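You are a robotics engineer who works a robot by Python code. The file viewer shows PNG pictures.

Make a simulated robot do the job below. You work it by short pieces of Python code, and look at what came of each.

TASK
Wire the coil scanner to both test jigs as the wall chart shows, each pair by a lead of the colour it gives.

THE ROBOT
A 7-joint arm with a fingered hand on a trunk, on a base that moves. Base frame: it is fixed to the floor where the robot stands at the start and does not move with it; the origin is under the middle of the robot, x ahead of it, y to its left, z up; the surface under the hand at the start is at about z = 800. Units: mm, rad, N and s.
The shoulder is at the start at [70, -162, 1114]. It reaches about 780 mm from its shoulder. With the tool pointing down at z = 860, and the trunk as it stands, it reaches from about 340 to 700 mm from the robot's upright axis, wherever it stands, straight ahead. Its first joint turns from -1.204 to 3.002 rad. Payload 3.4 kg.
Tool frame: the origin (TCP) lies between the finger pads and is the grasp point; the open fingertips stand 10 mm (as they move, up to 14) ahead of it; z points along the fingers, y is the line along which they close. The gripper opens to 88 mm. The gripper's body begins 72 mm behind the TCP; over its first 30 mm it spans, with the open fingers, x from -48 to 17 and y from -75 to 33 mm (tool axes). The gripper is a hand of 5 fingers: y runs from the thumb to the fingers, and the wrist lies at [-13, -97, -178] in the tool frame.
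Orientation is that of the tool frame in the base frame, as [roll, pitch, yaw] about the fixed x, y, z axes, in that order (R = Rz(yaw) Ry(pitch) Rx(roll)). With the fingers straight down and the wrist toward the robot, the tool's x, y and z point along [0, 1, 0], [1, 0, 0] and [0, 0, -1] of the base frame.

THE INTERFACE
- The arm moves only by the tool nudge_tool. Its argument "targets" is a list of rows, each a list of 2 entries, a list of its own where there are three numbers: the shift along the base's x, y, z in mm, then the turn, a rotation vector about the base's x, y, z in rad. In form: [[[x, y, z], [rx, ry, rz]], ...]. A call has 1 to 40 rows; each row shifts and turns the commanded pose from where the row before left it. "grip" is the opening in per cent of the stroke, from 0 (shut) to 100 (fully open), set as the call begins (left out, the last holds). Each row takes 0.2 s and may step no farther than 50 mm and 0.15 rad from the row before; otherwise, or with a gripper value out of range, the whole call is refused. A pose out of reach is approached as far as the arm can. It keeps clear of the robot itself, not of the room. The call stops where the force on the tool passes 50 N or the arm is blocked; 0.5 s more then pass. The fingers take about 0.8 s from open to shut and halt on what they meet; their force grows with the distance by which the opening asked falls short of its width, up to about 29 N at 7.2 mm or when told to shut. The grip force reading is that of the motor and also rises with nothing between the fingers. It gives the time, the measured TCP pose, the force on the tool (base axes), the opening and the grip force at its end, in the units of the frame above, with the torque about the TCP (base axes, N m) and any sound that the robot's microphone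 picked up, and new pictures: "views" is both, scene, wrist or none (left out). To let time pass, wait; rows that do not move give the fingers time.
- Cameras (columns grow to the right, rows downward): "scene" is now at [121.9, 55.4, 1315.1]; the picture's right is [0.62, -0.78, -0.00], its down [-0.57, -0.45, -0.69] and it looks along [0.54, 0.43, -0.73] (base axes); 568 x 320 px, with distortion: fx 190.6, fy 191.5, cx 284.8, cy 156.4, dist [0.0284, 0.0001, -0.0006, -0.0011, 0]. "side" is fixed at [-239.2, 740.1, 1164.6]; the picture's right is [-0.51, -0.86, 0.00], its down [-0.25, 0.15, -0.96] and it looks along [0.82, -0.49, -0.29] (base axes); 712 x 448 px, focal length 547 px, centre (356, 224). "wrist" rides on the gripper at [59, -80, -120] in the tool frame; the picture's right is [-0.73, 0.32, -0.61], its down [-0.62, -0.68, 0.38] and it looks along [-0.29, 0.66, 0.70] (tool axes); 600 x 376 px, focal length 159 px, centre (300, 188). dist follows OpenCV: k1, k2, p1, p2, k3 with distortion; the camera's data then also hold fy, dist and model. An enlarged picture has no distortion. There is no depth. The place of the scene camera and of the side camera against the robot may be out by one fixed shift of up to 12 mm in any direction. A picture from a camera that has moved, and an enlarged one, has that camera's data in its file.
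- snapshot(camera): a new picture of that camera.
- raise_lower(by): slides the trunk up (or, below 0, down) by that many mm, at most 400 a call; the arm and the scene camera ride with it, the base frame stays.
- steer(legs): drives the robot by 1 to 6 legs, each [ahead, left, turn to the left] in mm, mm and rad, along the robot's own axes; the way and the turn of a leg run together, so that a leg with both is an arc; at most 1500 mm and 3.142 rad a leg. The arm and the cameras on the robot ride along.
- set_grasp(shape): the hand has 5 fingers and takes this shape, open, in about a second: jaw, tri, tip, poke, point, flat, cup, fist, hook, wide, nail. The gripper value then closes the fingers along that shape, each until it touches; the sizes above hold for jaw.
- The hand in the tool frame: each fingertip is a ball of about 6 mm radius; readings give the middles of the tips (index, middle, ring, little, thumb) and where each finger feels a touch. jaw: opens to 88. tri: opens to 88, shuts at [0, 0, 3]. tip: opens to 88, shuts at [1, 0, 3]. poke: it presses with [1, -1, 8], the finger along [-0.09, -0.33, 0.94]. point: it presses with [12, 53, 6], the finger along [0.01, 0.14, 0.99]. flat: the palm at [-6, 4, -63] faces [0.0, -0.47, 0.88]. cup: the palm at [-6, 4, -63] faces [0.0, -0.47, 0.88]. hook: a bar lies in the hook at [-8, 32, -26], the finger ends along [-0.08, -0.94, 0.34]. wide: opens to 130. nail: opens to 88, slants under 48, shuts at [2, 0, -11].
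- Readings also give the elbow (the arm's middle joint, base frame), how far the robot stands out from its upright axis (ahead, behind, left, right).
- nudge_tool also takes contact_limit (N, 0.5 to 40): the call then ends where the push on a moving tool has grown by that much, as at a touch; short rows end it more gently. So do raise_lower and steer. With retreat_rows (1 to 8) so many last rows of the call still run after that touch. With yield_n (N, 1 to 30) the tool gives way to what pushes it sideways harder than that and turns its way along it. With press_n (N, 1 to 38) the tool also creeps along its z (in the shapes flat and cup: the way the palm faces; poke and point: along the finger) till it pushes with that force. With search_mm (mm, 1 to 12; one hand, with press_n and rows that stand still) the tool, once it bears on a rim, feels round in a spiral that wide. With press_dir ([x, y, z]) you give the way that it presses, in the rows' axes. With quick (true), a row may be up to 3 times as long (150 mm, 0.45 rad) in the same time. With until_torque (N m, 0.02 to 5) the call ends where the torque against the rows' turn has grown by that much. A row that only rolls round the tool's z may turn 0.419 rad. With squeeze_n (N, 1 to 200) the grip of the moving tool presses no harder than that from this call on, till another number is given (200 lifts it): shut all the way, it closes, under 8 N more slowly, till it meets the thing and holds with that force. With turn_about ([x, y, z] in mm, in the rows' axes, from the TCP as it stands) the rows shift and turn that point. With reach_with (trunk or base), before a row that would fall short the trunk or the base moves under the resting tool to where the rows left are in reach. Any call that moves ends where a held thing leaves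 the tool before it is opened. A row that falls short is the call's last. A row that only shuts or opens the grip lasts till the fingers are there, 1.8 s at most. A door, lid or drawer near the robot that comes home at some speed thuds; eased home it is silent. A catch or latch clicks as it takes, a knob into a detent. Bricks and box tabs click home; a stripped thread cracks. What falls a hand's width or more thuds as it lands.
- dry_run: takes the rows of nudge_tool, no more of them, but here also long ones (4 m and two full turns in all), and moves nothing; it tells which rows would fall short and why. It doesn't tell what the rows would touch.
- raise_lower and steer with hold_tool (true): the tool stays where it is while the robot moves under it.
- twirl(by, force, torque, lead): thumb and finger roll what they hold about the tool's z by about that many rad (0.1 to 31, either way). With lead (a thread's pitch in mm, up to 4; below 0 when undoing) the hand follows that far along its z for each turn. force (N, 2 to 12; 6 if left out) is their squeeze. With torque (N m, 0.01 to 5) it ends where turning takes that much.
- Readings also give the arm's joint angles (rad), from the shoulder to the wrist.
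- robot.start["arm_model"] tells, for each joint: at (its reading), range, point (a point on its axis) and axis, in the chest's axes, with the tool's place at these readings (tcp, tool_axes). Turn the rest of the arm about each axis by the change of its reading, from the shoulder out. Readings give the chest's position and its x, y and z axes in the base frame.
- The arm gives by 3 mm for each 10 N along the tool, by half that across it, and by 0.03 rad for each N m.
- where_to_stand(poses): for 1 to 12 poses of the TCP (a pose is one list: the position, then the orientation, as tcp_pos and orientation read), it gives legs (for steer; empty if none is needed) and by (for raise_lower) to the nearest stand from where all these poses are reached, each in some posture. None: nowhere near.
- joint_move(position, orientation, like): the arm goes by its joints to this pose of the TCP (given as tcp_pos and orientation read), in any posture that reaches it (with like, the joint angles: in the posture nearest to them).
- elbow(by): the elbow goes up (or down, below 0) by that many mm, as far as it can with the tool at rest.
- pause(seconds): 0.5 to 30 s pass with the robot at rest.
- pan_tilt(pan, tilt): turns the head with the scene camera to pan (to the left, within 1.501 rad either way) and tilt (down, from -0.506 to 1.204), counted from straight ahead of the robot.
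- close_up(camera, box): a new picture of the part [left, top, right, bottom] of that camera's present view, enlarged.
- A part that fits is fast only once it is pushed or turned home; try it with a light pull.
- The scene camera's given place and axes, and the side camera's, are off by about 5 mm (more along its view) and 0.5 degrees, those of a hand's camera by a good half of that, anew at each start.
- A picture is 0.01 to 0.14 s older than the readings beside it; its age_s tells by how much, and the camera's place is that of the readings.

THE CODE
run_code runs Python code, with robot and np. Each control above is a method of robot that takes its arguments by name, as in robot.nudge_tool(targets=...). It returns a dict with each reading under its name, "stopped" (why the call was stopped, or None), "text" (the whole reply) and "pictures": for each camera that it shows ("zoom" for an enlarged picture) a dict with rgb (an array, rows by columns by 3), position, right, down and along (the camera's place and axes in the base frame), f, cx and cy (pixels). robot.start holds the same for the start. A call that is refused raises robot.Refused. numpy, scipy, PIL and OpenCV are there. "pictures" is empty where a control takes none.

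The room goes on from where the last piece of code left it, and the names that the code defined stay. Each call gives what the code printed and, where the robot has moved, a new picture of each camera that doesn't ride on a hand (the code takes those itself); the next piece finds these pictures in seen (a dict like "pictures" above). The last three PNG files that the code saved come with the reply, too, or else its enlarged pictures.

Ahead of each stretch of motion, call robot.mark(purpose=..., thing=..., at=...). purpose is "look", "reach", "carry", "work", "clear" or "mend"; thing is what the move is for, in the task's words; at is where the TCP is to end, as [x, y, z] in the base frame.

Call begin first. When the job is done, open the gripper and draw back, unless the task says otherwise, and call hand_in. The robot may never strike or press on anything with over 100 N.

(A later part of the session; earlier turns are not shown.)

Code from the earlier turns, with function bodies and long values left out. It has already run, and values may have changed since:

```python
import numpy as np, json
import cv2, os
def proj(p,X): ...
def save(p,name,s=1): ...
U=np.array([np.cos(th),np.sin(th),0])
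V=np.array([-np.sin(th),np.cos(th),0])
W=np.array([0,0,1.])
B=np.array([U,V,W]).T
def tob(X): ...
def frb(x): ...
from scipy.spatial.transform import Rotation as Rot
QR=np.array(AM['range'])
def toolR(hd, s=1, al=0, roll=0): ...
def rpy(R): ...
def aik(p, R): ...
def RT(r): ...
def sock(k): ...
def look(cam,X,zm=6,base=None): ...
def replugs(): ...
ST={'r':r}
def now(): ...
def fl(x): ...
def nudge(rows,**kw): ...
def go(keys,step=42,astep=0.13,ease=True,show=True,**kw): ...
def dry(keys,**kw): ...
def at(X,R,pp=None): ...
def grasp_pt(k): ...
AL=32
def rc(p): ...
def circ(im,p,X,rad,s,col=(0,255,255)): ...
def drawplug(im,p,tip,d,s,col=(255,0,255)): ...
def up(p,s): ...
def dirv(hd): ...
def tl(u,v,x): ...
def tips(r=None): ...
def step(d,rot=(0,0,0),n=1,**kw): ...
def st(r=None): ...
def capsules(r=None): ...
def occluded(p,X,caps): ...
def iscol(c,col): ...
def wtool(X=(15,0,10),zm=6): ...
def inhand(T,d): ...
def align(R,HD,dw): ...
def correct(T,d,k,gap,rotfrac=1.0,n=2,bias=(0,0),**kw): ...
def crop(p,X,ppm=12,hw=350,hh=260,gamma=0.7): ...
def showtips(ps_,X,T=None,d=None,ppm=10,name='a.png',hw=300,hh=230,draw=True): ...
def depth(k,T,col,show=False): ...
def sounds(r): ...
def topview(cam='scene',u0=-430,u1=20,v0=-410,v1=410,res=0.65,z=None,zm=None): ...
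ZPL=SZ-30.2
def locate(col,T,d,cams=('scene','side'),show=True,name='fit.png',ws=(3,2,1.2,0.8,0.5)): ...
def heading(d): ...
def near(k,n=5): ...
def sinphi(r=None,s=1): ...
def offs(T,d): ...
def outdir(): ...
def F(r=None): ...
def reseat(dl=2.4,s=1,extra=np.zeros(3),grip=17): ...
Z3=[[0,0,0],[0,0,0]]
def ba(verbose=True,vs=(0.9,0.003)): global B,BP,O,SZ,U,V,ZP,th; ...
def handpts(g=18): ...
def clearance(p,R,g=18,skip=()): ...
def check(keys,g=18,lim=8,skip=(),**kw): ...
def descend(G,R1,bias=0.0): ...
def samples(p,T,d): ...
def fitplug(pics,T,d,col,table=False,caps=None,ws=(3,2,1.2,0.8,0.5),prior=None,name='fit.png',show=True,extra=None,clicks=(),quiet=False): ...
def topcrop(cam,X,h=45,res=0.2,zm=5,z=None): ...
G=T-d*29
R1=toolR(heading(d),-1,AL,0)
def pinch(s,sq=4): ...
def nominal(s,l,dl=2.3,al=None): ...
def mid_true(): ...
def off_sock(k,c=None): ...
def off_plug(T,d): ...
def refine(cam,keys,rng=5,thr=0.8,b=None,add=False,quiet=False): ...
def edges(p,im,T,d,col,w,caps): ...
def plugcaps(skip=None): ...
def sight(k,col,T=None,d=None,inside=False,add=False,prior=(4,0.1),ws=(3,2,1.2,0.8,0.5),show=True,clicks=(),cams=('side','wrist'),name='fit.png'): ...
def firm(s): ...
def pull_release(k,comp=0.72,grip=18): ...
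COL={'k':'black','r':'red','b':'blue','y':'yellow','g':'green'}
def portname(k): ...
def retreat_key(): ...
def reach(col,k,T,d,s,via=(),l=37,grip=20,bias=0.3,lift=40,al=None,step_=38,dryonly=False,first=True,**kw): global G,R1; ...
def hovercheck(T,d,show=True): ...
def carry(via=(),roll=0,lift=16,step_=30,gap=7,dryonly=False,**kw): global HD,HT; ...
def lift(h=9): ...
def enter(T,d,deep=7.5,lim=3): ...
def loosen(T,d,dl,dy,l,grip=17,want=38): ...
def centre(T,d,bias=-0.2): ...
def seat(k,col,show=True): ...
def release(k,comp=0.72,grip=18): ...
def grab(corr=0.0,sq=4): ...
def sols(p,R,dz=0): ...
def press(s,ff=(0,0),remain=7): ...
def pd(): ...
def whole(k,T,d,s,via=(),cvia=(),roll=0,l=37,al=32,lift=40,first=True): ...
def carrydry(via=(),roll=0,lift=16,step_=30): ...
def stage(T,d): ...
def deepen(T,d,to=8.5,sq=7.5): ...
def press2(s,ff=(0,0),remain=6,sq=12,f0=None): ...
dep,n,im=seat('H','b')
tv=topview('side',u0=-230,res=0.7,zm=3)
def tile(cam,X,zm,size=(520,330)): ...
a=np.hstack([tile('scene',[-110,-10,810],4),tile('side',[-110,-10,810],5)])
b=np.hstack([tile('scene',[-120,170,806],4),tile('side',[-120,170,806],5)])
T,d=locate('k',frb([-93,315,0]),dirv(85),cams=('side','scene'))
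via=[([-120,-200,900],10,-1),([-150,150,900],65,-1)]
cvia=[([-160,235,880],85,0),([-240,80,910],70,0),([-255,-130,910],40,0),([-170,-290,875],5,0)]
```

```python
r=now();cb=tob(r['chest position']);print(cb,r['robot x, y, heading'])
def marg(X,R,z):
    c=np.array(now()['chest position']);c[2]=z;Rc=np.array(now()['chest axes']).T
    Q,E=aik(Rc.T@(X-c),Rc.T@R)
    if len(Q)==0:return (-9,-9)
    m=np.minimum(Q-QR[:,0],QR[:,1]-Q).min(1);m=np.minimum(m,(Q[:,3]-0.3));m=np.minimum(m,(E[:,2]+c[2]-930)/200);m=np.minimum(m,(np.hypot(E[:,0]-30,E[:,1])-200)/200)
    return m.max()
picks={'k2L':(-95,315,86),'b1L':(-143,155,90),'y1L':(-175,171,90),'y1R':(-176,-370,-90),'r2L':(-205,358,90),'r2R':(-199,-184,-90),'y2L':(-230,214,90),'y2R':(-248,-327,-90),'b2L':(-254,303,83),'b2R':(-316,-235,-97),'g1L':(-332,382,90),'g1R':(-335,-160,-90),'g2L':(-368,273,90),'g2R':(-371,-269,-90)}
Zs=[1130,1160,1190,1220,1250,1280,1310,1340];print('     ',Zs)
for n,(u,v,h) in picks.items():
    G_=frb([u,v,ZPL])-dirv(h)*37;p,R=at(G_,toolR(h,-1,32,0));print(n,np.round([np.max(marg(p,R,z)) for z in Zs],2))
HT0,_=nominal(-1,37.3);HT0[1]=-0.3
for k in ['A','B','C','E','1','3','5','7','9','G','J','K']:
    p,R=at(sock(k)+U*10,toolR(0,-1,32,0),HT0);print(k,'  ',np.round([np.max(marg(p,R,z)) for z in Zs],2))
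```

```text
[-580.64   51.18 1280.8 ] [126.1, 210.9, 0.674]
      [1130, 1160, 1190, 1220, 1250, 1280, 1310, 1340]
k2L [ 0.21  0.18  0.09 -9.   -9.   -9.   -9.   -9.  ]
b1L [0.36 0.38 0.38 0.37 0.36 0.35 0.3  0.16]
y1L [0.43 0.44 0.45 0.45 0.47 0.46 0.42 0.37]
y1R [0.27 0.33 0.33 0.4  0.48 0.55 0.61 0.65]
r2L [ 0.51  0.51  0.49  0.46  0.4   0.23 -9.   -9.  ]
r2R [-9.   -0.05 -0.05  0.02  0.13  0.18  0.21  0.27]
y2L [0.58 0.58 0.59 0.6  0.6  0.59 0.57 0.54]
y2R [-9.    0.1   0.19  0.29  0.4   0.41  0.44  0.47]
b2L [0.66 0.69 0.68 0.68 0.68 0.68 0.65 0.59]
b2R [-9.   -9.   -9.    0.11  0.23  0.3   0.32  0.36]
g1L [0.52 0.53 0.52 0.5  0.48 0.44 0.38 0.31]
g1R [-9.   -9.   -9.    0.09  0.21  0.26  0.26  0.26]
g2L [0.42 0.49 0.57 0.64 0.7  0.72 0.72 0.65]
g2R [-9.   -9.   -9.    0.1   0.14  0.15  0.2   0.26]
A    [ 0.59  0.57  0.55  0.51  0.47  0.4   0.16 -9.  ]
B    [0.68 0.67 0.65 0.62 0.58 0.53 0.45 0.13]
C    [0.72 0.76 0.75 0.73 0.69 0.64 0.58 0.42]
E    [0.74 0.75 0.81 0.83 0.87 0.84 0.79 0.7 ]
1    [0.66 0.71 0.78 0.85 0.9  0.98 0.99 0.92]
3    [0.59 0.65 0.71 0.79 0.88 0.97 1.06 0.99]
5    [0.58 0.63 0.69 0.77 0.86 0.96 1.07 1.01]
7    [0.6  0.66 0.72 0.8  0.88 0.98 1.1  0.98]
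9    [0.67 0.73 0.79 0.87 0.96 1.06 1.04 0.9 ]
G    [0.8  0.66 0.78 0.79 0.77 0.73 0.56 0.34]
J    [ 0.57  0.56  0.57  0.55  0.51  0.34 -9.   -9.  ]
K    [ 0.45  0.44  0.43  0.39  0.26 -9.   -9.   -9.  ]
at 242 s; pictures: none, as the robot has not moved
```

```python
k0=retreat_key();keys=[k0,at(frb([-95,-255,885]),toolR(5,-1,32,0))]
robot.mark(purpose='clear',thing='blue lead, plug in H',at=fl(keys[-1][0]))
go(keys,step=38,astep=0.14)
robot.mark(purpose='reach',thing='black lead, plug for J',at=fl(frb([-96,278,808])))
r=robot.raise_lower(by=-115,hold_tool=True);ST['r']=r;print(r['chest position'],r['joint angles'],r['elbow'],r['stopped'],tob(r['tcp_pos']))
T,d=locate('k',frb([-95,315,0]),dirv(85.5),cams=('side','scene'),ws=(1.0,0.7,0.5));print(tob(T),heading(d))
via=[([-130,-150,895],20,-1),([-150,150,895],65,-1)]
for al in (32,28):
    whole('J',T,d,-1,via=via,cvia=cvia,al=al,first=False)
    reach('k','J',T,d,-1,via=via,al=al,dryonly=True,step_=45,first=False)
p=look('scene',sock('H')-U*10,6);save(crop(p,sock('H')-U*12,10,260,170,0.65)['rgb'],'s.png')
```

```text
go 4 rows; err [ 0.77 -0.61  1.86] [-0.42 -0.01 -0.05] F [ 0.63 -0.32  0.6 ] gap 16.7 0.0 q [-0.65  1.23  0.17  1.44 -0.81  0.74  0.77] cz 1280.8 stop None
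[128.7, 209.6, 1167.4] [-1.087, 1.204, 0.878, 1.695, -0.998, 0.911, 1.133] [412.2, -146.8, 1106.2] None [ -95.12 -255.57  889.9 ]
fit tip [-94.49 314.65 806.55] hd 84.7 pitch 0.0 n [52, 62] med res 0.14 sd [0.08 0.11 0.  ]
[-94.49 314.65 806.55] 84.69194969351447
whole: 11 rows; every row is in reach
clear: {} | every row is in reach
whole: 11 rows; every row is in reach
clear: {} | every row is in reach
at 245 s; pictures: scene, side, fit.png, s.png
```

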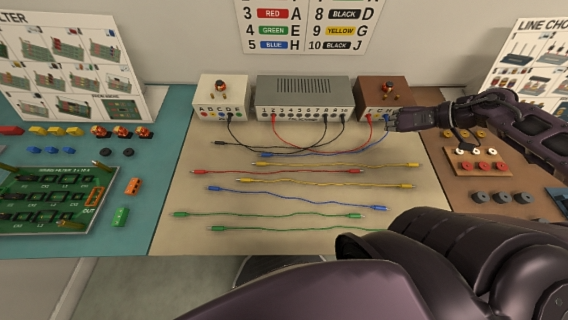

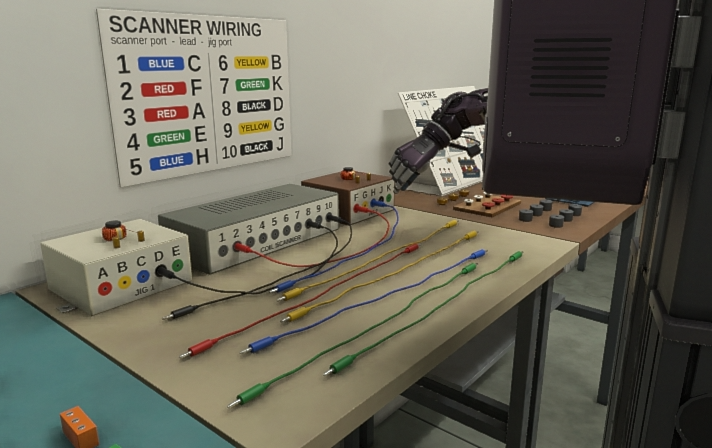

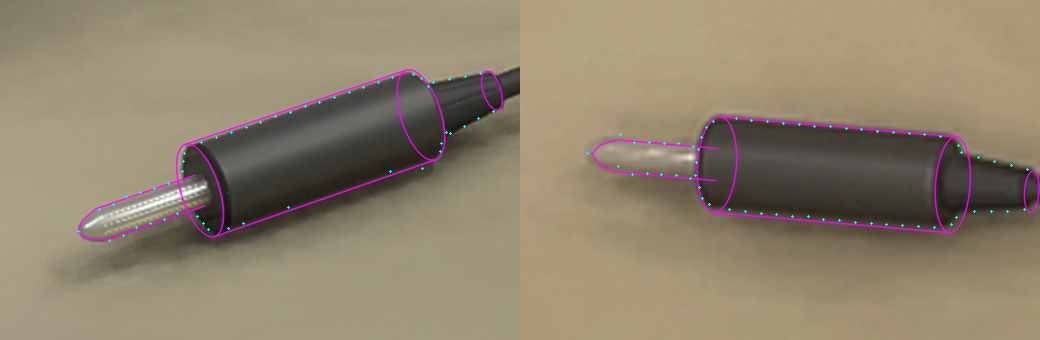

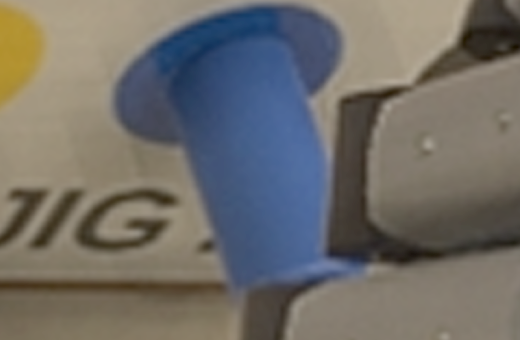

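```python
reach('k','J',T,d,-1,via=via,al=30,step_=45,first=False)
c=hovercheck(T,d)
```

```text
clear: {} | every row is in reach
go 14 rows; err [-0.61  0.33 -1.75] [0.22 0.31 0.06] F [ 0.66 -0.54  0.5 ] gap 18.2 0.1 q [ 1.22  0.15 -1.57  0.7  -0.92  1.35  0.61] cz 1168.1 stop None
hover: wrist-vs-fixed lateral -1.9 along -0.7, hd diff -0.3 n [27]; tips lateral off 0.4, height 11.3
at 250 s; pictures: scene, side, h.png
```

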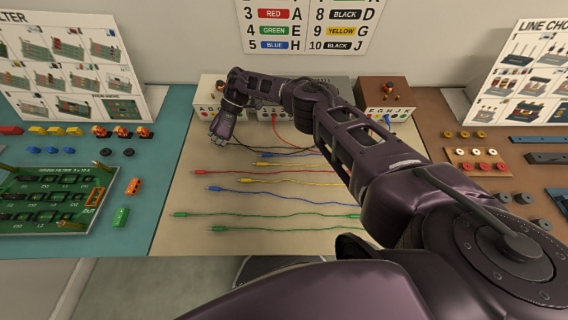

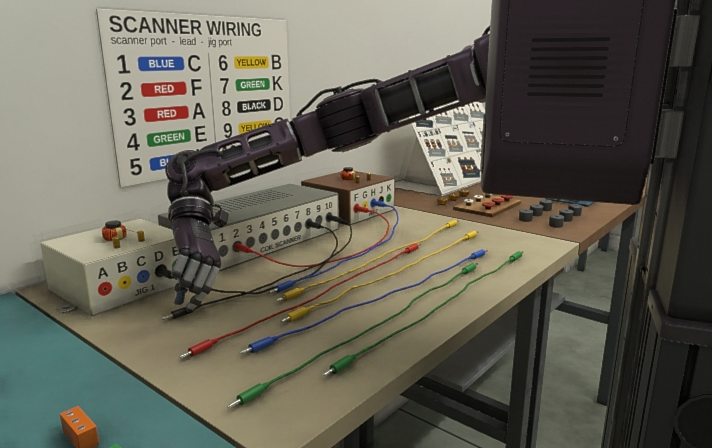

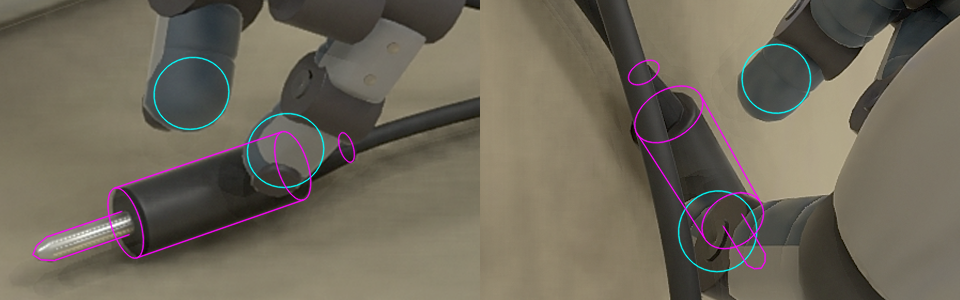

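```python
Rc,pc_=RT(now())
print({k:v for k,v in clearance(pc_-W*11,Rc,15,()).items() if v[0]<15})
print(dry([(pc_-W*12,Rc)],step=4)[:200])
camp=pc_+Rc@np.array([59,-80,-120]);print(tob(camp))
save(np.hstack([tile('side',tob(camp)-[0,0,20],4),tile('scene',tob(camp)-[0,0,20],5)]),'x.png')
```

```text
{'scanner': (3.4, 'cam'), 'plugD': (11.9, 'thumb')}
every row is in reach
fingertips at the last pose, as now bent (base frame): [[497.0, 576.0, 806.0], [519.0, 565.0, 847.0], [520.0, 574.0, 859.0], [519.0, 579.0, 869.0], [527.0, 583.0, 806.0]]
[-29.05 158.45 893.99]
at 250 s; pictures: scene, side, x.png
```

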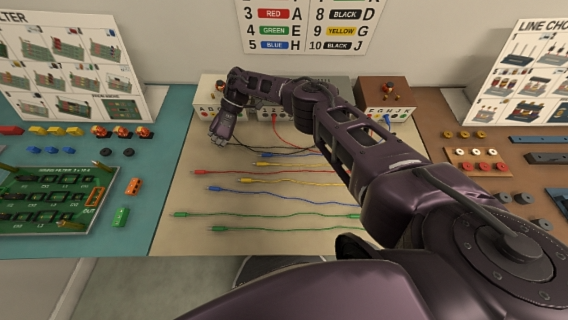

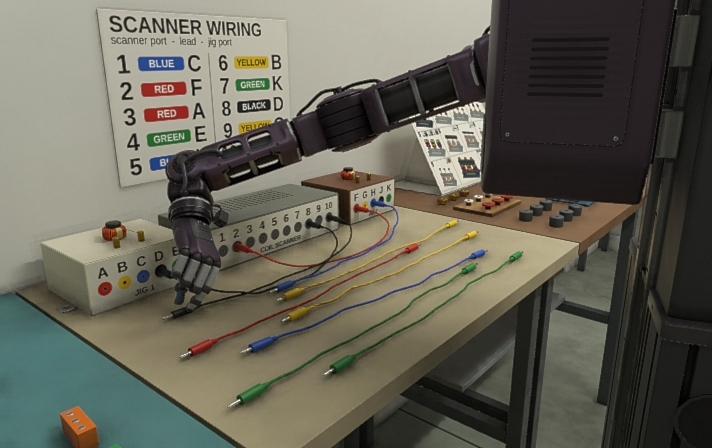

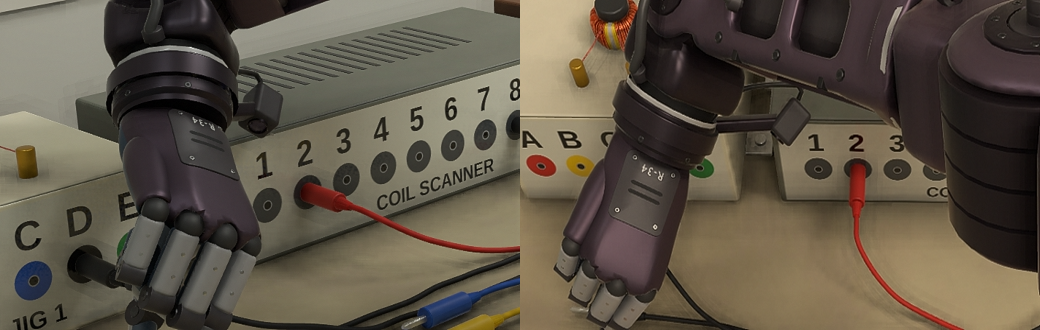

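```python
ok=grab(-0.3)
cvia=[([-150,245,865],85,0),([-235,90,905],70,0),([-255,-120,910],40,0),([-170,-290,875],5,0)]
if ok: print(carrydry(via=cvia));carry(via=cvia,dryonly=True)
```

```text
touch down: height 1.8 F [ 0.41 -0.67  0.4 ] [None, None, None, None, [3.0, -17.5, 10.3]] stop
pinch dist 21.6 gap 4.2 gf 4.5 below [0.6, 2.8] F [-0.85  0.61 -0.2 ] [ 0.6 10.3  3.6] [ -0.3 -11.2   2.1]
carry+push: 32 every row is in reach
True
clear: {} | every row is in reach
at 253 s; pictures: scene, side
```

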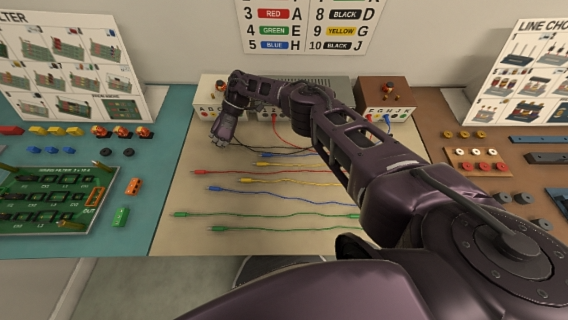

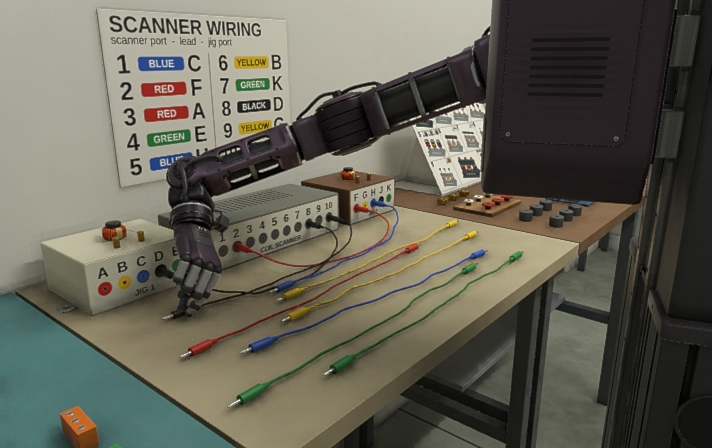

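```python
cvia=[([-150,225,848],85,0),([-235,80,885],70,0),([-255,-120,895],40,0),([-170,-295,870],5,0)]
if carrydry(via=cvia):
    T,d=carry(via=cvia)
    print(dry([(RT(now())[1]+U*20,RT(now())[0])],step=8)[:60])
```

```text
carry+push: 32 every row is in reach
clear: {} | every row is in reach
go 28 rows; err [-97.47 546.82   6.9 ] [-0.3   0.12 84.32] F [ 0.31 -0.32 -0.6 ] gap 0.0 4.7 q [ 1.31  0.46 -1.69  1.32 -0.9   1.11  0.85] cz 1166.4 stop stopped in row 5: the held thing left the tool; the commanded pose is now the measured one
held: gap 0.0 [None, None]
every row is in reach
fingertips at the last pose, as now be
at 254 s; pictures: scene, side
```

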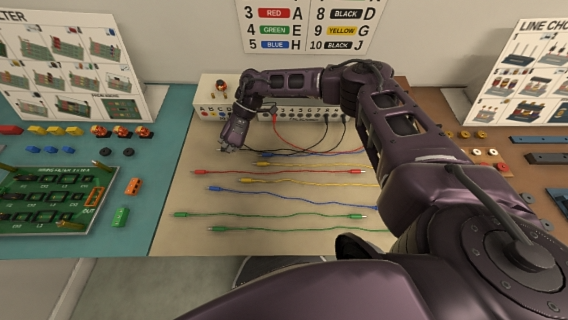

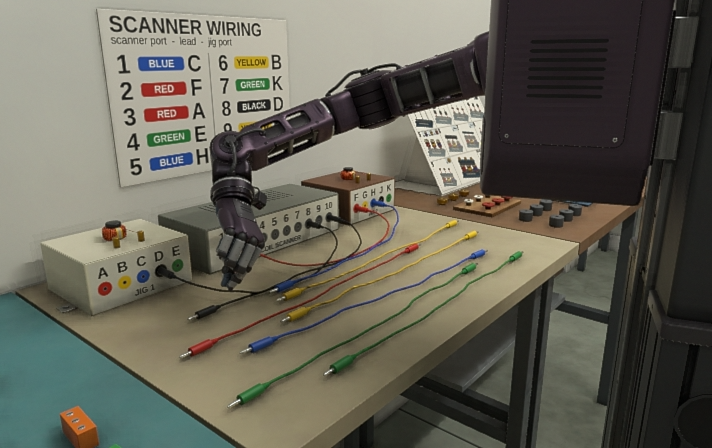

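```python
tv=topview('side',u0=-230,res=0.7,zm=3);save(tv,'tv.png')
print(tob(sum(tips())/2))
save(np.hstack([tile('side',[-125,235,815],5),tile('scene',[-125,235,815],5)]),'x.png')
```

```text
[-143.17  234.02  844.58]
at 254 s; pictures: tv.png, x.png
```

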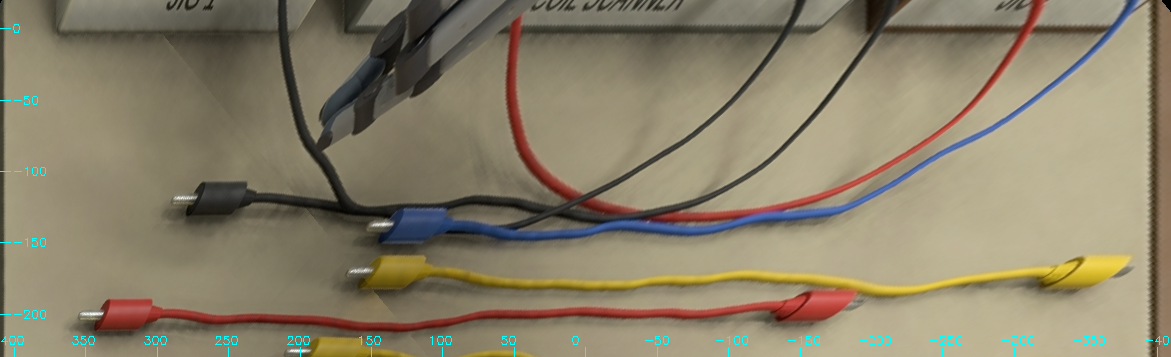

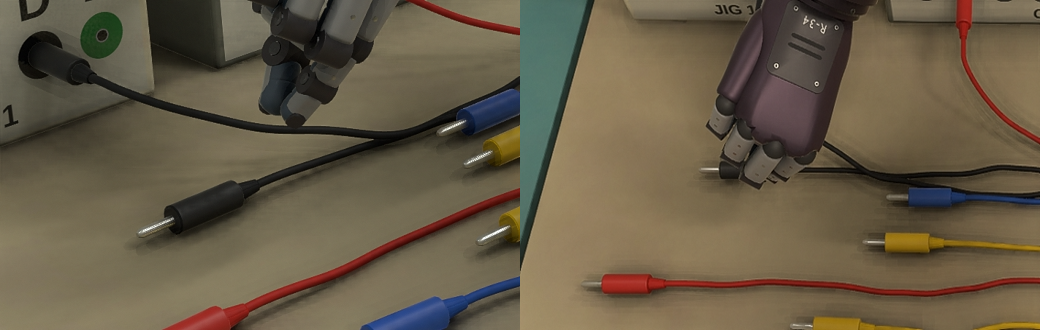

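```python
def grab(corr=0.0,sq=3.2,dz=-0.3,rl=2.0):
    c=sum(tips())/2;lat=R1[:,1]*((G-c)@R1[:,1]*0.7+ST['bias']*0.7+corr);lat[2]=0;h=c[2]-G[2]
    ax=np.cross(R1[:,1],-W);ax/=np.linalg.norm(ax);rv=ax*np.radians(rl)     # lowers the index side
    rows=[[fl(lat/2-W*(h-6)/2),fl(rv/2)]]*2+[[fl(-W*1.5),[0,0,0]]]*7
    r=nudge(rows,contact_limit=2.0);zt=[round(float(x[2]-G[2]),1) for x in tips()]
    print('touch down: heights',zt,'F',F(),r.get('touch'),'stop' if r['stopped'] else 'NO STOP')
    if np.mean(zt)>3.8 or not r['stopped']: return False
    r=nudge([[fl(W*dz),[0,0,0]]],grip=0,squeeze_n=sq);f=np.array(r['fingertips']);dist=np.linalg.norm(f[0]-f[4])
    print('pinch dist %.1f'%dist,'gap',r['finger_gap'],'gf',r['gripper_force'],'below',sinphi(s=ST['s']),'F',F(),f[0],f[4],r.get('touch'))
    return dist>18.6
T,d=locate('k',frb([-122,293,0]),dirv(88),cams=('side',),ws=(2.0,1.2,0.8,0.5));print(tob(T),heading(d))
```

```text
fit tip [-127.17  293.12  806.55] hd 93.6 pitch 0.0 n [49] med res 0.11 sd [0.13 0.16 0.01]
[-127.17  293.12  806.55] 93.63824915900105
at 254 s; pictures: fit.png
```

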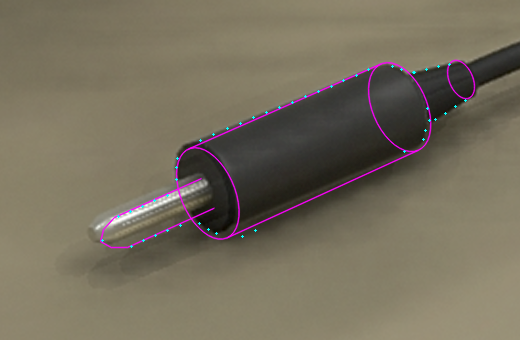

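```python
T,d=locate('k',frb([-124.6,293.3,0]),dirv(90.5),cams=('side','wrist'),ws=(0.8,0.6,0.5));print(tob(T),heading(d))
```

```text
fit tip [-124.46  292.79  806.55] hd 90.8 pitch 0.0 n [62, 57] med res 0.17 sd [0.08 0.15 0.  ]
[-124.46  292.79  806.55] 90.84347748570016
at 254 s; pictures: fit.png
```

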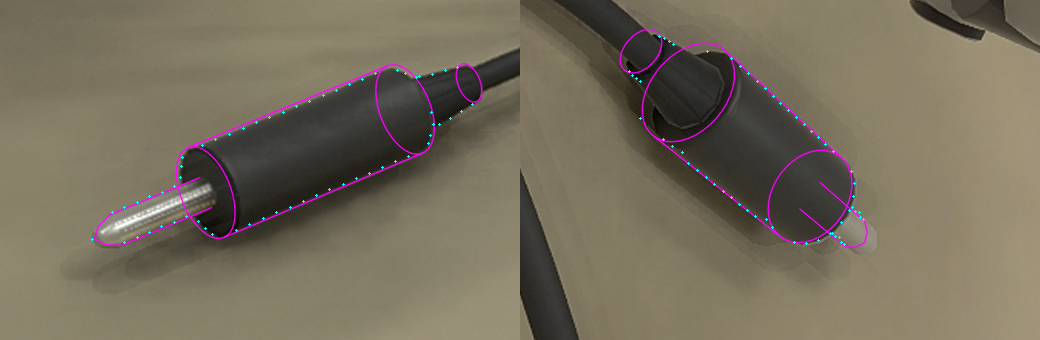

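```python
_mark=robot.mark
def reach(col,k,T,d,s,via=(),l=37,grip=20,bias=0.3,lift=40,al=None,step_=38,dryonly=False,first=True,purpose='reach',**kw):
    global G,R1
    ST.update(thing='%s lead, plug for %s'%(COL[col],portname(k)),col=col,k=k,s=s,l=l,al=al or AL)
    G=T-d*l;G[2]=ZPL;R1=toolR(heading(d),s,ST['al'],0)
    keys=([retreat_key()] if first else [])+[at(frb(x),toolR(h,ss,ST['al'],0)) if not isinstance(h,np.ndarray) else at(frb(x),h) for x,h,ss in via]+[at(G+W*lift,R1),at(G+W*13+R1[:,1]*bias,R1)]
    check(keys+[at(G+W*1.5,R1)],g=15,lim=6,step=step_,astep=0.14)
    if dryonly: return
    robot.mark(purpose=purpose,thing=ST['thing'],at=fl(at(G+W*2,R1)[0]))
    r=go(keys,step=step_,astep=0.14,grip=grip,**kw);ST['bias']=bias
    return r
reach('k','J',T,d,-1,al=34,lift=30,step_=14,first=False,l=38,purpose='mend')
c=hovercheck(T,d)
```

```text
clear: {} | every row is in reach
go 5 rows; err [-0.77 -2.56  0.66] [ 0.44 -0.07  0.03] F [-0.32 -0.31  0.9 ] gap 15.3 0.1 q [ 1.23  0.32 -1.64  1.   -0.87  1.26  0.56] cz 1165.7 stop None
hover: wrist-vs-fixed lateral -0.8 along -0.3, hd diff -0.7 n [31]; tips lateral off -0.5, height 12.9
at 256 s; pictures: scene, side, h.png
```

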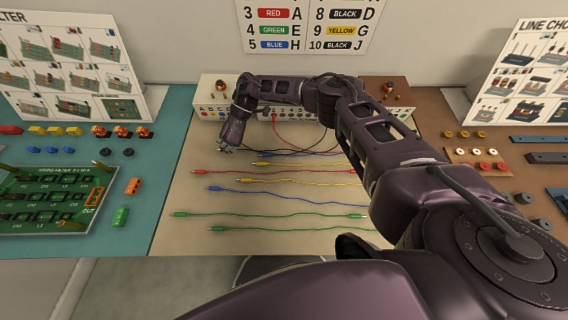

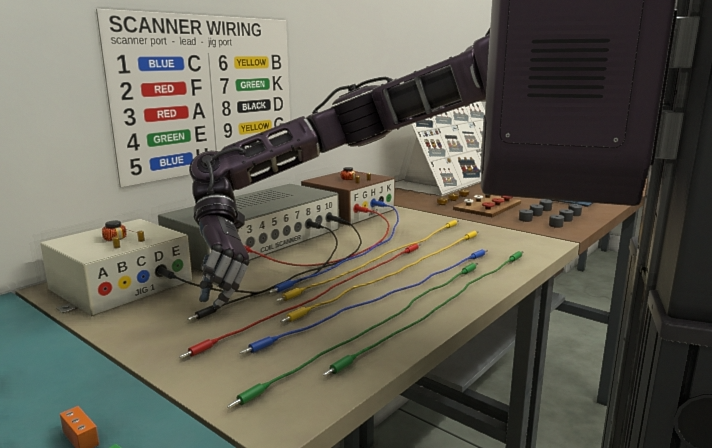

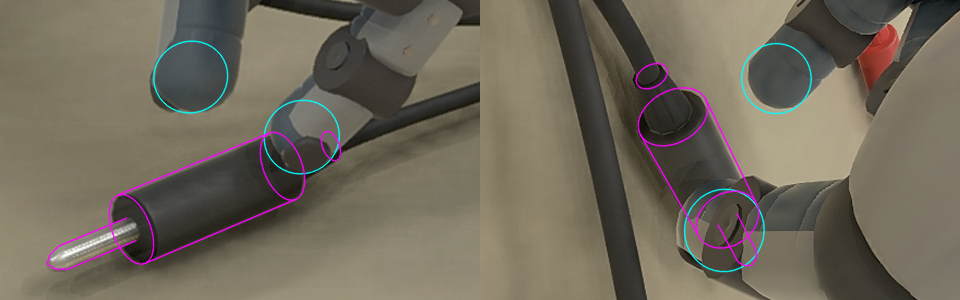

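```python
def grab(corr=0.0,sq=3.2,dz=-0.3,rl=2.0):
    c=sum(tips())/2;lat=R1[:,1]*((G-c)@R1[:,1]*0.7+ST['bias']*0.7+corr);e=np.cross(R1[:,1],W);lat=lat+e*((G-c)@e)*0.7;lat[2]=0;h=c[2]-G[2]
    ax=np.cross(R1[:,1],-W);ax/=np.linalg.norm(ax);rv=ax*np.radians(rl)     # lowers the index side
    rows=[[fl(lat/2-W*(h-6)/2),fl(rv/2)]]*2+[[fl(-W*1.5),[0,0,0]]]*7
    r=nudge(rows,contact_limit=2.0);zt=[round(float(x[2]-G[2]),1) for x in tips()]
    print('touch down: heights',zt,'F',F(),r.get('touch'),'stop' if r['stopped'] else 'NO STOP')
    if np.mean(zt)>3.8 or not r['stopped']: return False
    r=nudge([[fl(W*dz),[0,0,0]]],grip=0,squeeze_n=sq);f=np.array(r['fingertips']);dist=np.linalg.norm(f[0]-f[4])
    print('pinch dist %.1f'%dist,'gap',r['finger_gap'],'gf',r['gripper_force'],'below',sinphi(s=ST['s']),'F',F(),f[0],f[4],r.get('touch'))
    return dist>18.6
ok=grab(c)
showtips([look('side',G,6),look('wrist',G,5.5)],G,T,d,10,hw=260,hh=170,name='h.png')
```

```text
touch down: heights [1.5, 3.0] F [0.13 0.69 0.8 ] [[2.3, 16.5, 10.4], None, None, None, None] stop
pinch dist 21.3 gap 8.7 gf 2.6 below [3.2, 1.5] F [-0.02  1.17  1.1 ] [ 0.7 10.2  2.9] [  0.7 -11.1   2.1] [[1.7, 6.8, 6.1], None, None, None, [0.4, -5.9, 4.0]]
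at 259 s; pictures: scene, side, h.png
```

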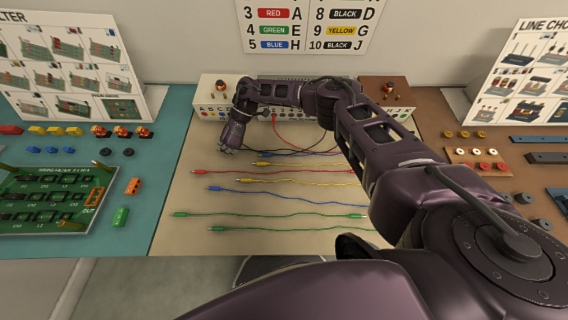

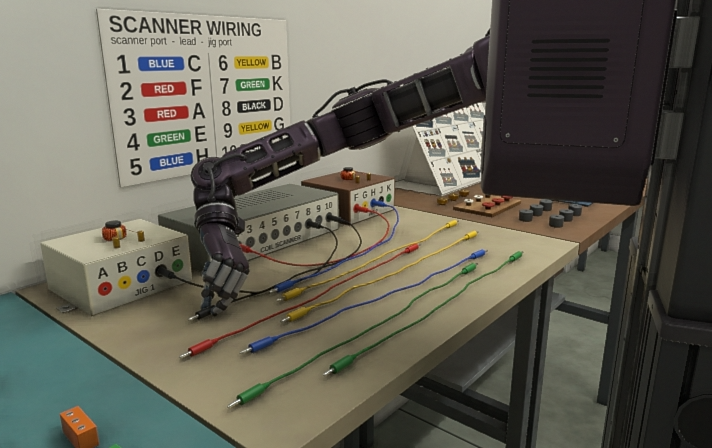

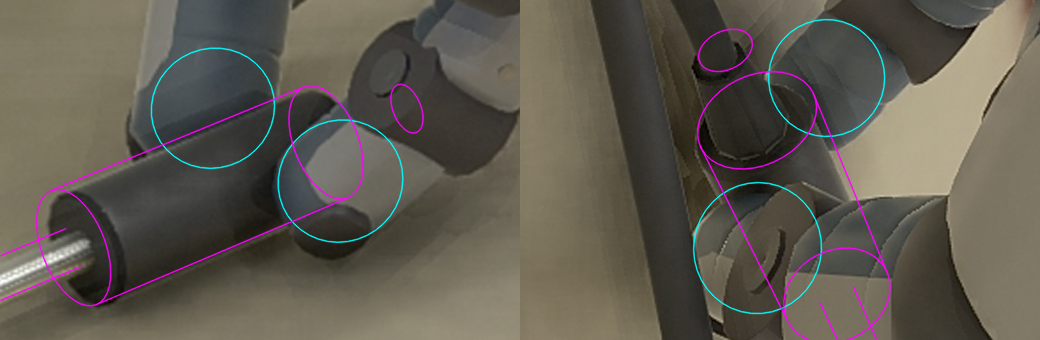

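```python
cvia=[([-165,225,830],88,0),([-225,90,862],75,0),([-245,-110,880],45,0),([-165,-295,862],5,0)]
if carrydry(via=cvia):
    T,d=carry(via=cvia,lift=12,step_=24)
    print(dry([(RT(now())[1]+U*20,RT(now())[0])],step=8)[:60])
```

```text
carry+push: 30 every row is in reach
clear: {} | every row is in reach
go 32 rows; err [-0.29 -0.29  2.26] [-0.12  0.2   0.15] F [ 0.19 -0.38 -0.6 ] gap 8.6 2.7 q [ 1.4   1.61 -2.07  1.26 -0.19  0.79  0.49] cz 1164.6 stop None
held: gap 8.6 [1.1, 1.3]
wrist sockets K(-0.0 0.2) 5(1.5 -0.3) corr [ 0.15  0.11 -0.21] res 0.01
sight J: depth -6.28 dv 2.05 dz -1.31 hd 1.9 pitch -3.0 n [37, 22] res 0.12 sd [0.28 0.5  0.21] corr [-0.07  0.07 -0.13] | tips to plug axis (out,y,l) (2.88, 0.59, 39.1)
every row is in reach
fingertips at the last pose, as now be
at 266 s; pictures: scene, side, fit.png
```

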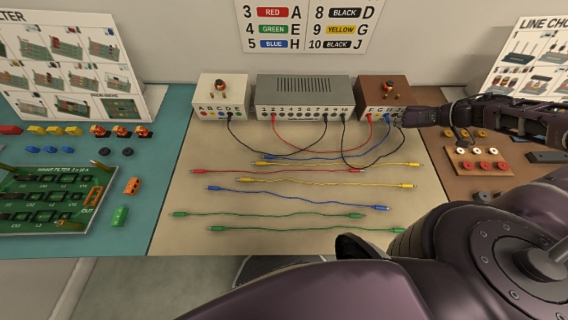

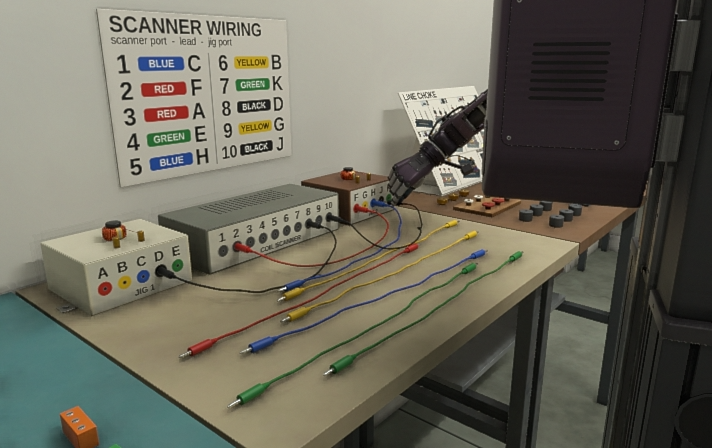

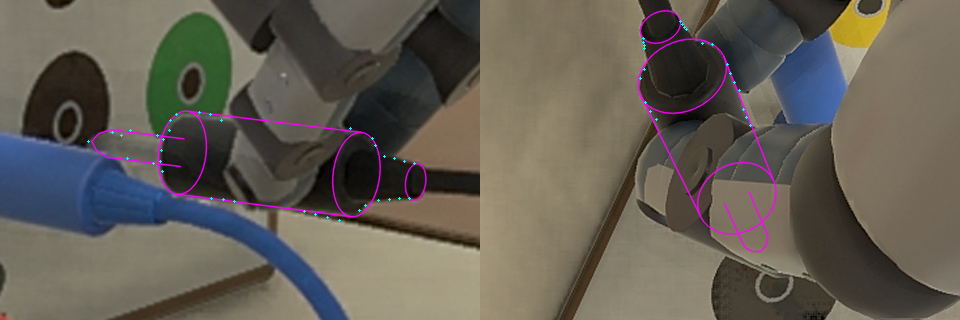

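```python
def slide(T,d,grip=17):
    """open on the entered plug and go half way back to the relief, then measure"""
    k=ST['k'];dl,dy,l=off_plug(T,d);a,b,c_,yv=off_sock(k);f0=max(0,-F()[0])
    o=outdir()*np.clip(a+2.6,2,7)+yv*np.clip(b,-1.5,1.5)*0.6-U*max(2,42-l)
    r=nudge([[fl(-U*f0*0.45),[0,0,0]],[fl(o*0.35),[0,0,0]],[fl(o*0.65),[0,0,0]]],grip=grip);print('loose: gap',r['finger_gap'],'F',F())
    d0=U*np.cos(0.08)+W*np.sin(0.08)
    return sight(k,ST['col'],sock(k)+U*4.4,d0,prior=(3,0.08),inside=True,ws=(2,1.2,0.8,0.5))
def shoulder(T,d,L=54,bias=0.3):
    k,s=ST['k'],ST['s'];dl,dy,l=off_plug(T,d);yv=off_sock(k)[3];c0_=mid_true()
    o=outdir()*(dl+bias)+yv*dy*0.8-d*(L-l)
    r=nudge([[fl(o),[0,0,0]]]);r=nudge([Z3],grip=0,squeeze_n=4);print('relief pinch: dist',pd(),sinphi(s=s),F(),r['gripper_force'])
    if pd()<11.5: return False
    X=T-d*L;e=sock(k)-X;e-=U*(e@U);dep=(T-sock(k))@U
    du=9.5-dep+2.0
    r=nudge([[fl(e*0.95+U*1.0),[0,0,0]],[fl(U*(du-1)/2),[0,0,0]],[fl(U*(du-1)/2),[0,0,0]]],squeeze_n=6);print('level+push',e@B,'dist',pd(),sinphi(s=s),F(),r['gripper_force'])
    return pd()>10.5 and F()[0]>-7
T,d=enter(T,d)
if (T-sock('J'))@U>3.5: T,d=slide(T,d);print(np.array(off_sock('J')[:3]))
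```

```text
enter: depth by arm 2.5 F [0.1 0.6 0.6] gap 9.0 3.3 [0.9, 2.5] stopped in row 6: the force on the tool changed by
wrist sockets K(-0.4 -0.1) 5(0.3 0.1) corr [0.14 0.42 0.06] res 0.01
sight J: depth 0.33 dv -3.75 dz -3.04 hd -5.6 pitch -0.9 n [31, 23] res 0.12 sd [0.26 0.52 0.22] corr [0.04 0.39 0.13] | tips to plug axis (out,y,l) (4.13, -0.58, 37.1)
at 268 s; pictures: scene, side, fit.png
```

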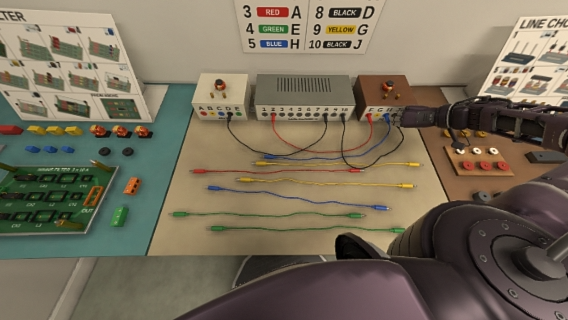

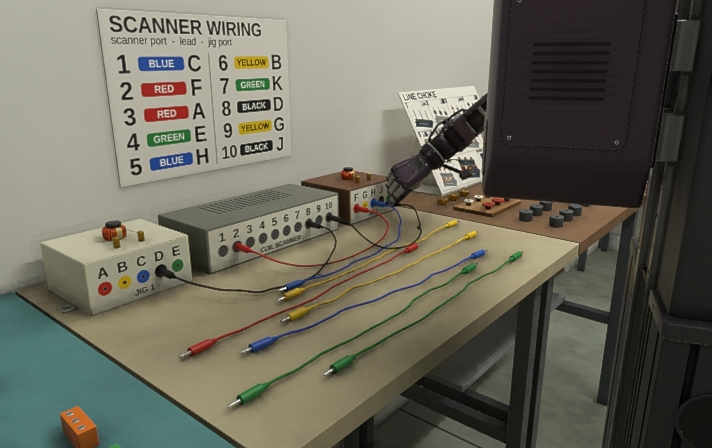

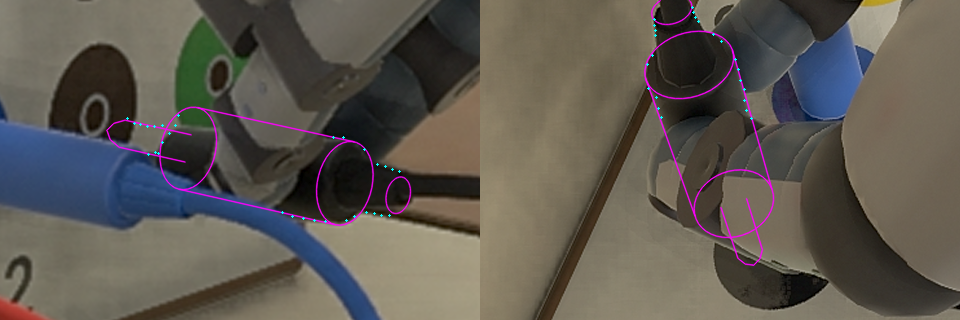

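```python
def big(k,cams=('side','scene','wrist'),X=None,T=None,d=None,sc=12,hw=260,hh=200,name='x.png'):
    X=sock(k)-U*16 if X is None else X;tl=[];ST['big']=[]
    for c in cams:
        p=look(c,X,6)
        if c=='wrist': p=ST['fix_wrist'](p)
        q=crop(p,X,sc,hw,hh,0.6);ST['big'].append(q);im=q['rgb'].copy()
        if T is not None: drawplug(im,q,T,d,1)
        s_=proj(q,sock(k)[None])[0];cv2.drawMarker(im,(int(round(s_[0])),int(round(s_[1]))),(0,255,0),cv2.MARKER_CROSS,7,1)
        tl.append(im)
    save(np.hstack(tl),name)
big('J')
```

```text
at 268 s; pictures: x.png
```

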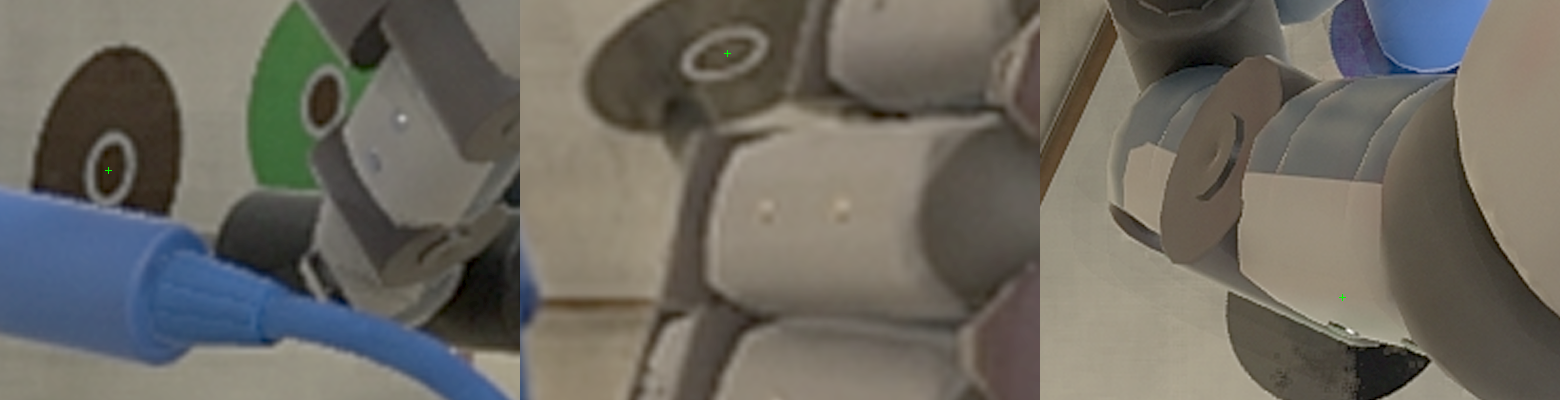

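```python
def hit(q,uv,u=0.0):
    v=q['along']+q['right']*(uv[0]-q['cx'])/q['f']+q['down']*(uv[1]-q['cy'])/q['f'];t=((sock('A')+U*u-q['position'])@U)/(v@U);return q['position']+v*t
q=ST['big'][1];X=hit(q,(160,103),-1.0);print((X-sock('J'))@B,(hit(q,(206,54))-sock('J'))@B)
M=T-d*37;print((M-sock('J'))@B,(mid_true()-sock('J'))@B)
T0=X+U*1.0;d0=(T0-(M+W*1.0));d0/=np.linalg.norm(d0)
T1,d1=sight('J','k',T0,d0,prior=(2,0.06),ws=(1.5,1.0,0.7,0.5))
big('J',T=T1,d=d1,X=sock('J')-U*25,sc=8)
```

```text
[-1.    1.64 -5.16] [ 0.   -0.01 -0.13]
[-36.48  -0.11  -2.49] [-36.46   0.47   1.64]
wrist sockets K(-0.4 -0.1) 5(0.3 0.1) corr [0.14 0.42 0.07] res 0.01
sight J: depth -0.05 dv 0.58 dz -6.05 hd 0.2 pitch -5.0 n [27, 24] res 0.10 sd [0.29 0.63 0.35] corr [-0.21  0.34  0.15] | tips to plug axis (out,y,l) (4.5, 0.02, 37.2)
at 268 s; pictures: fit.png, x.png
```

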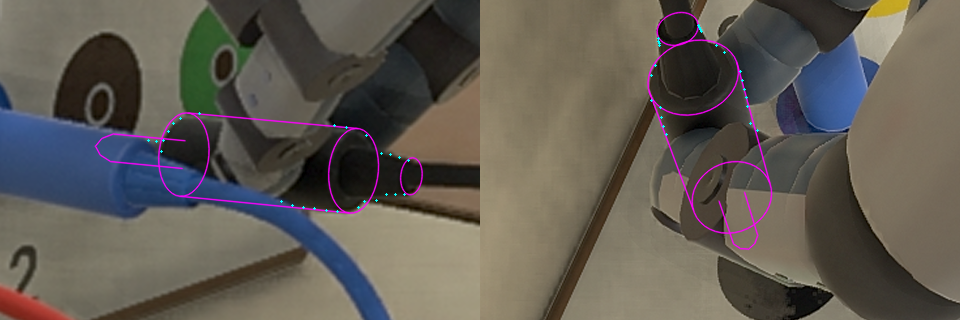

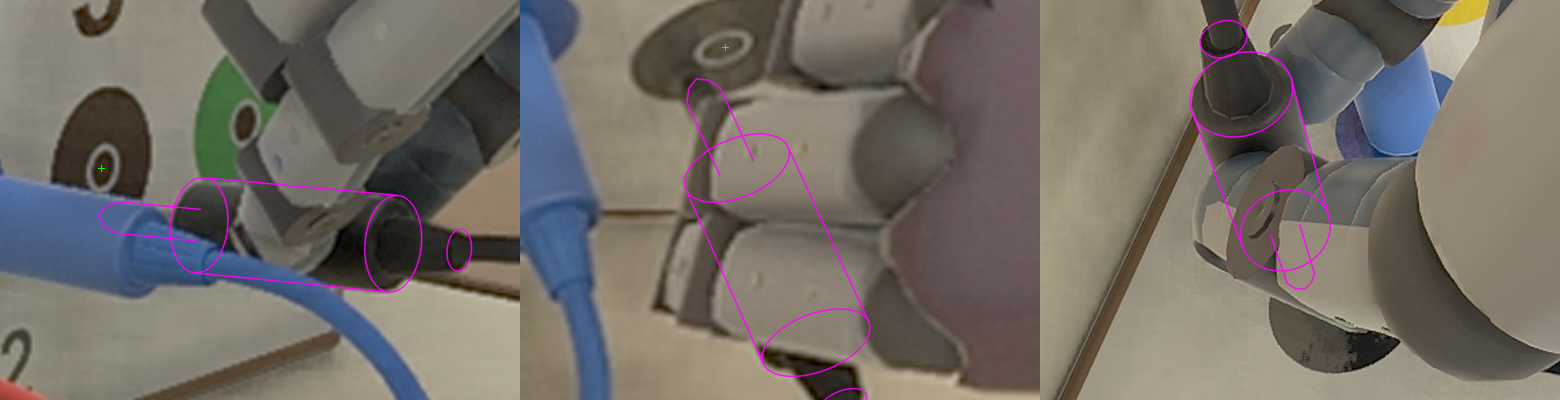

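```python
T,d=T1+V*0.4+W*0.3,d1
Rt,pt=RT(now());c=np.cross(d,U)*0.8;Q=Rot.from_rotvec(c).as_matrix();Tn=sock('J')-U*2.2
sh=Tn-T+(Q-np.eye(3))@(pt-T)
robot.mark(purpose='mend',thing='black lead, plug into J',at=fl(pt+sh))
r=nudge([[fl(-U*2+(sh+U*2)*0.15),fl(c*0.15)],[fl((sh+U*2)*0.85),fl(c*0.85)]]);print(pd(),F())
T,d=sight('J','k',Tn,Q@d,prior=(2,0.06),ws=(2,1.2,0.8,0.5))
big('J',T=T,d=d,X=sock('J')-U*20,sc=9)
```

```text
20.0 [-0.12  0.89 -0.7 ]
wrist sockets K(-0.3 0.2) 5(1.9 -0.3) corr [ 0.26  0.43 -0.24] res 0.01
sight J: depth -2.57 dv -0.08 dz -1.28 hd -0.1 pitch -2.7 n [32, 23] res 0.13 sd [0.3  0.54 0.26] corr [-0.31  0.32 -0.11] | tips to plug axis (out,y,l) (3.27, -0.05, 37.1)
at 269 s; pictures: scene, side, fit.png, x.png
```

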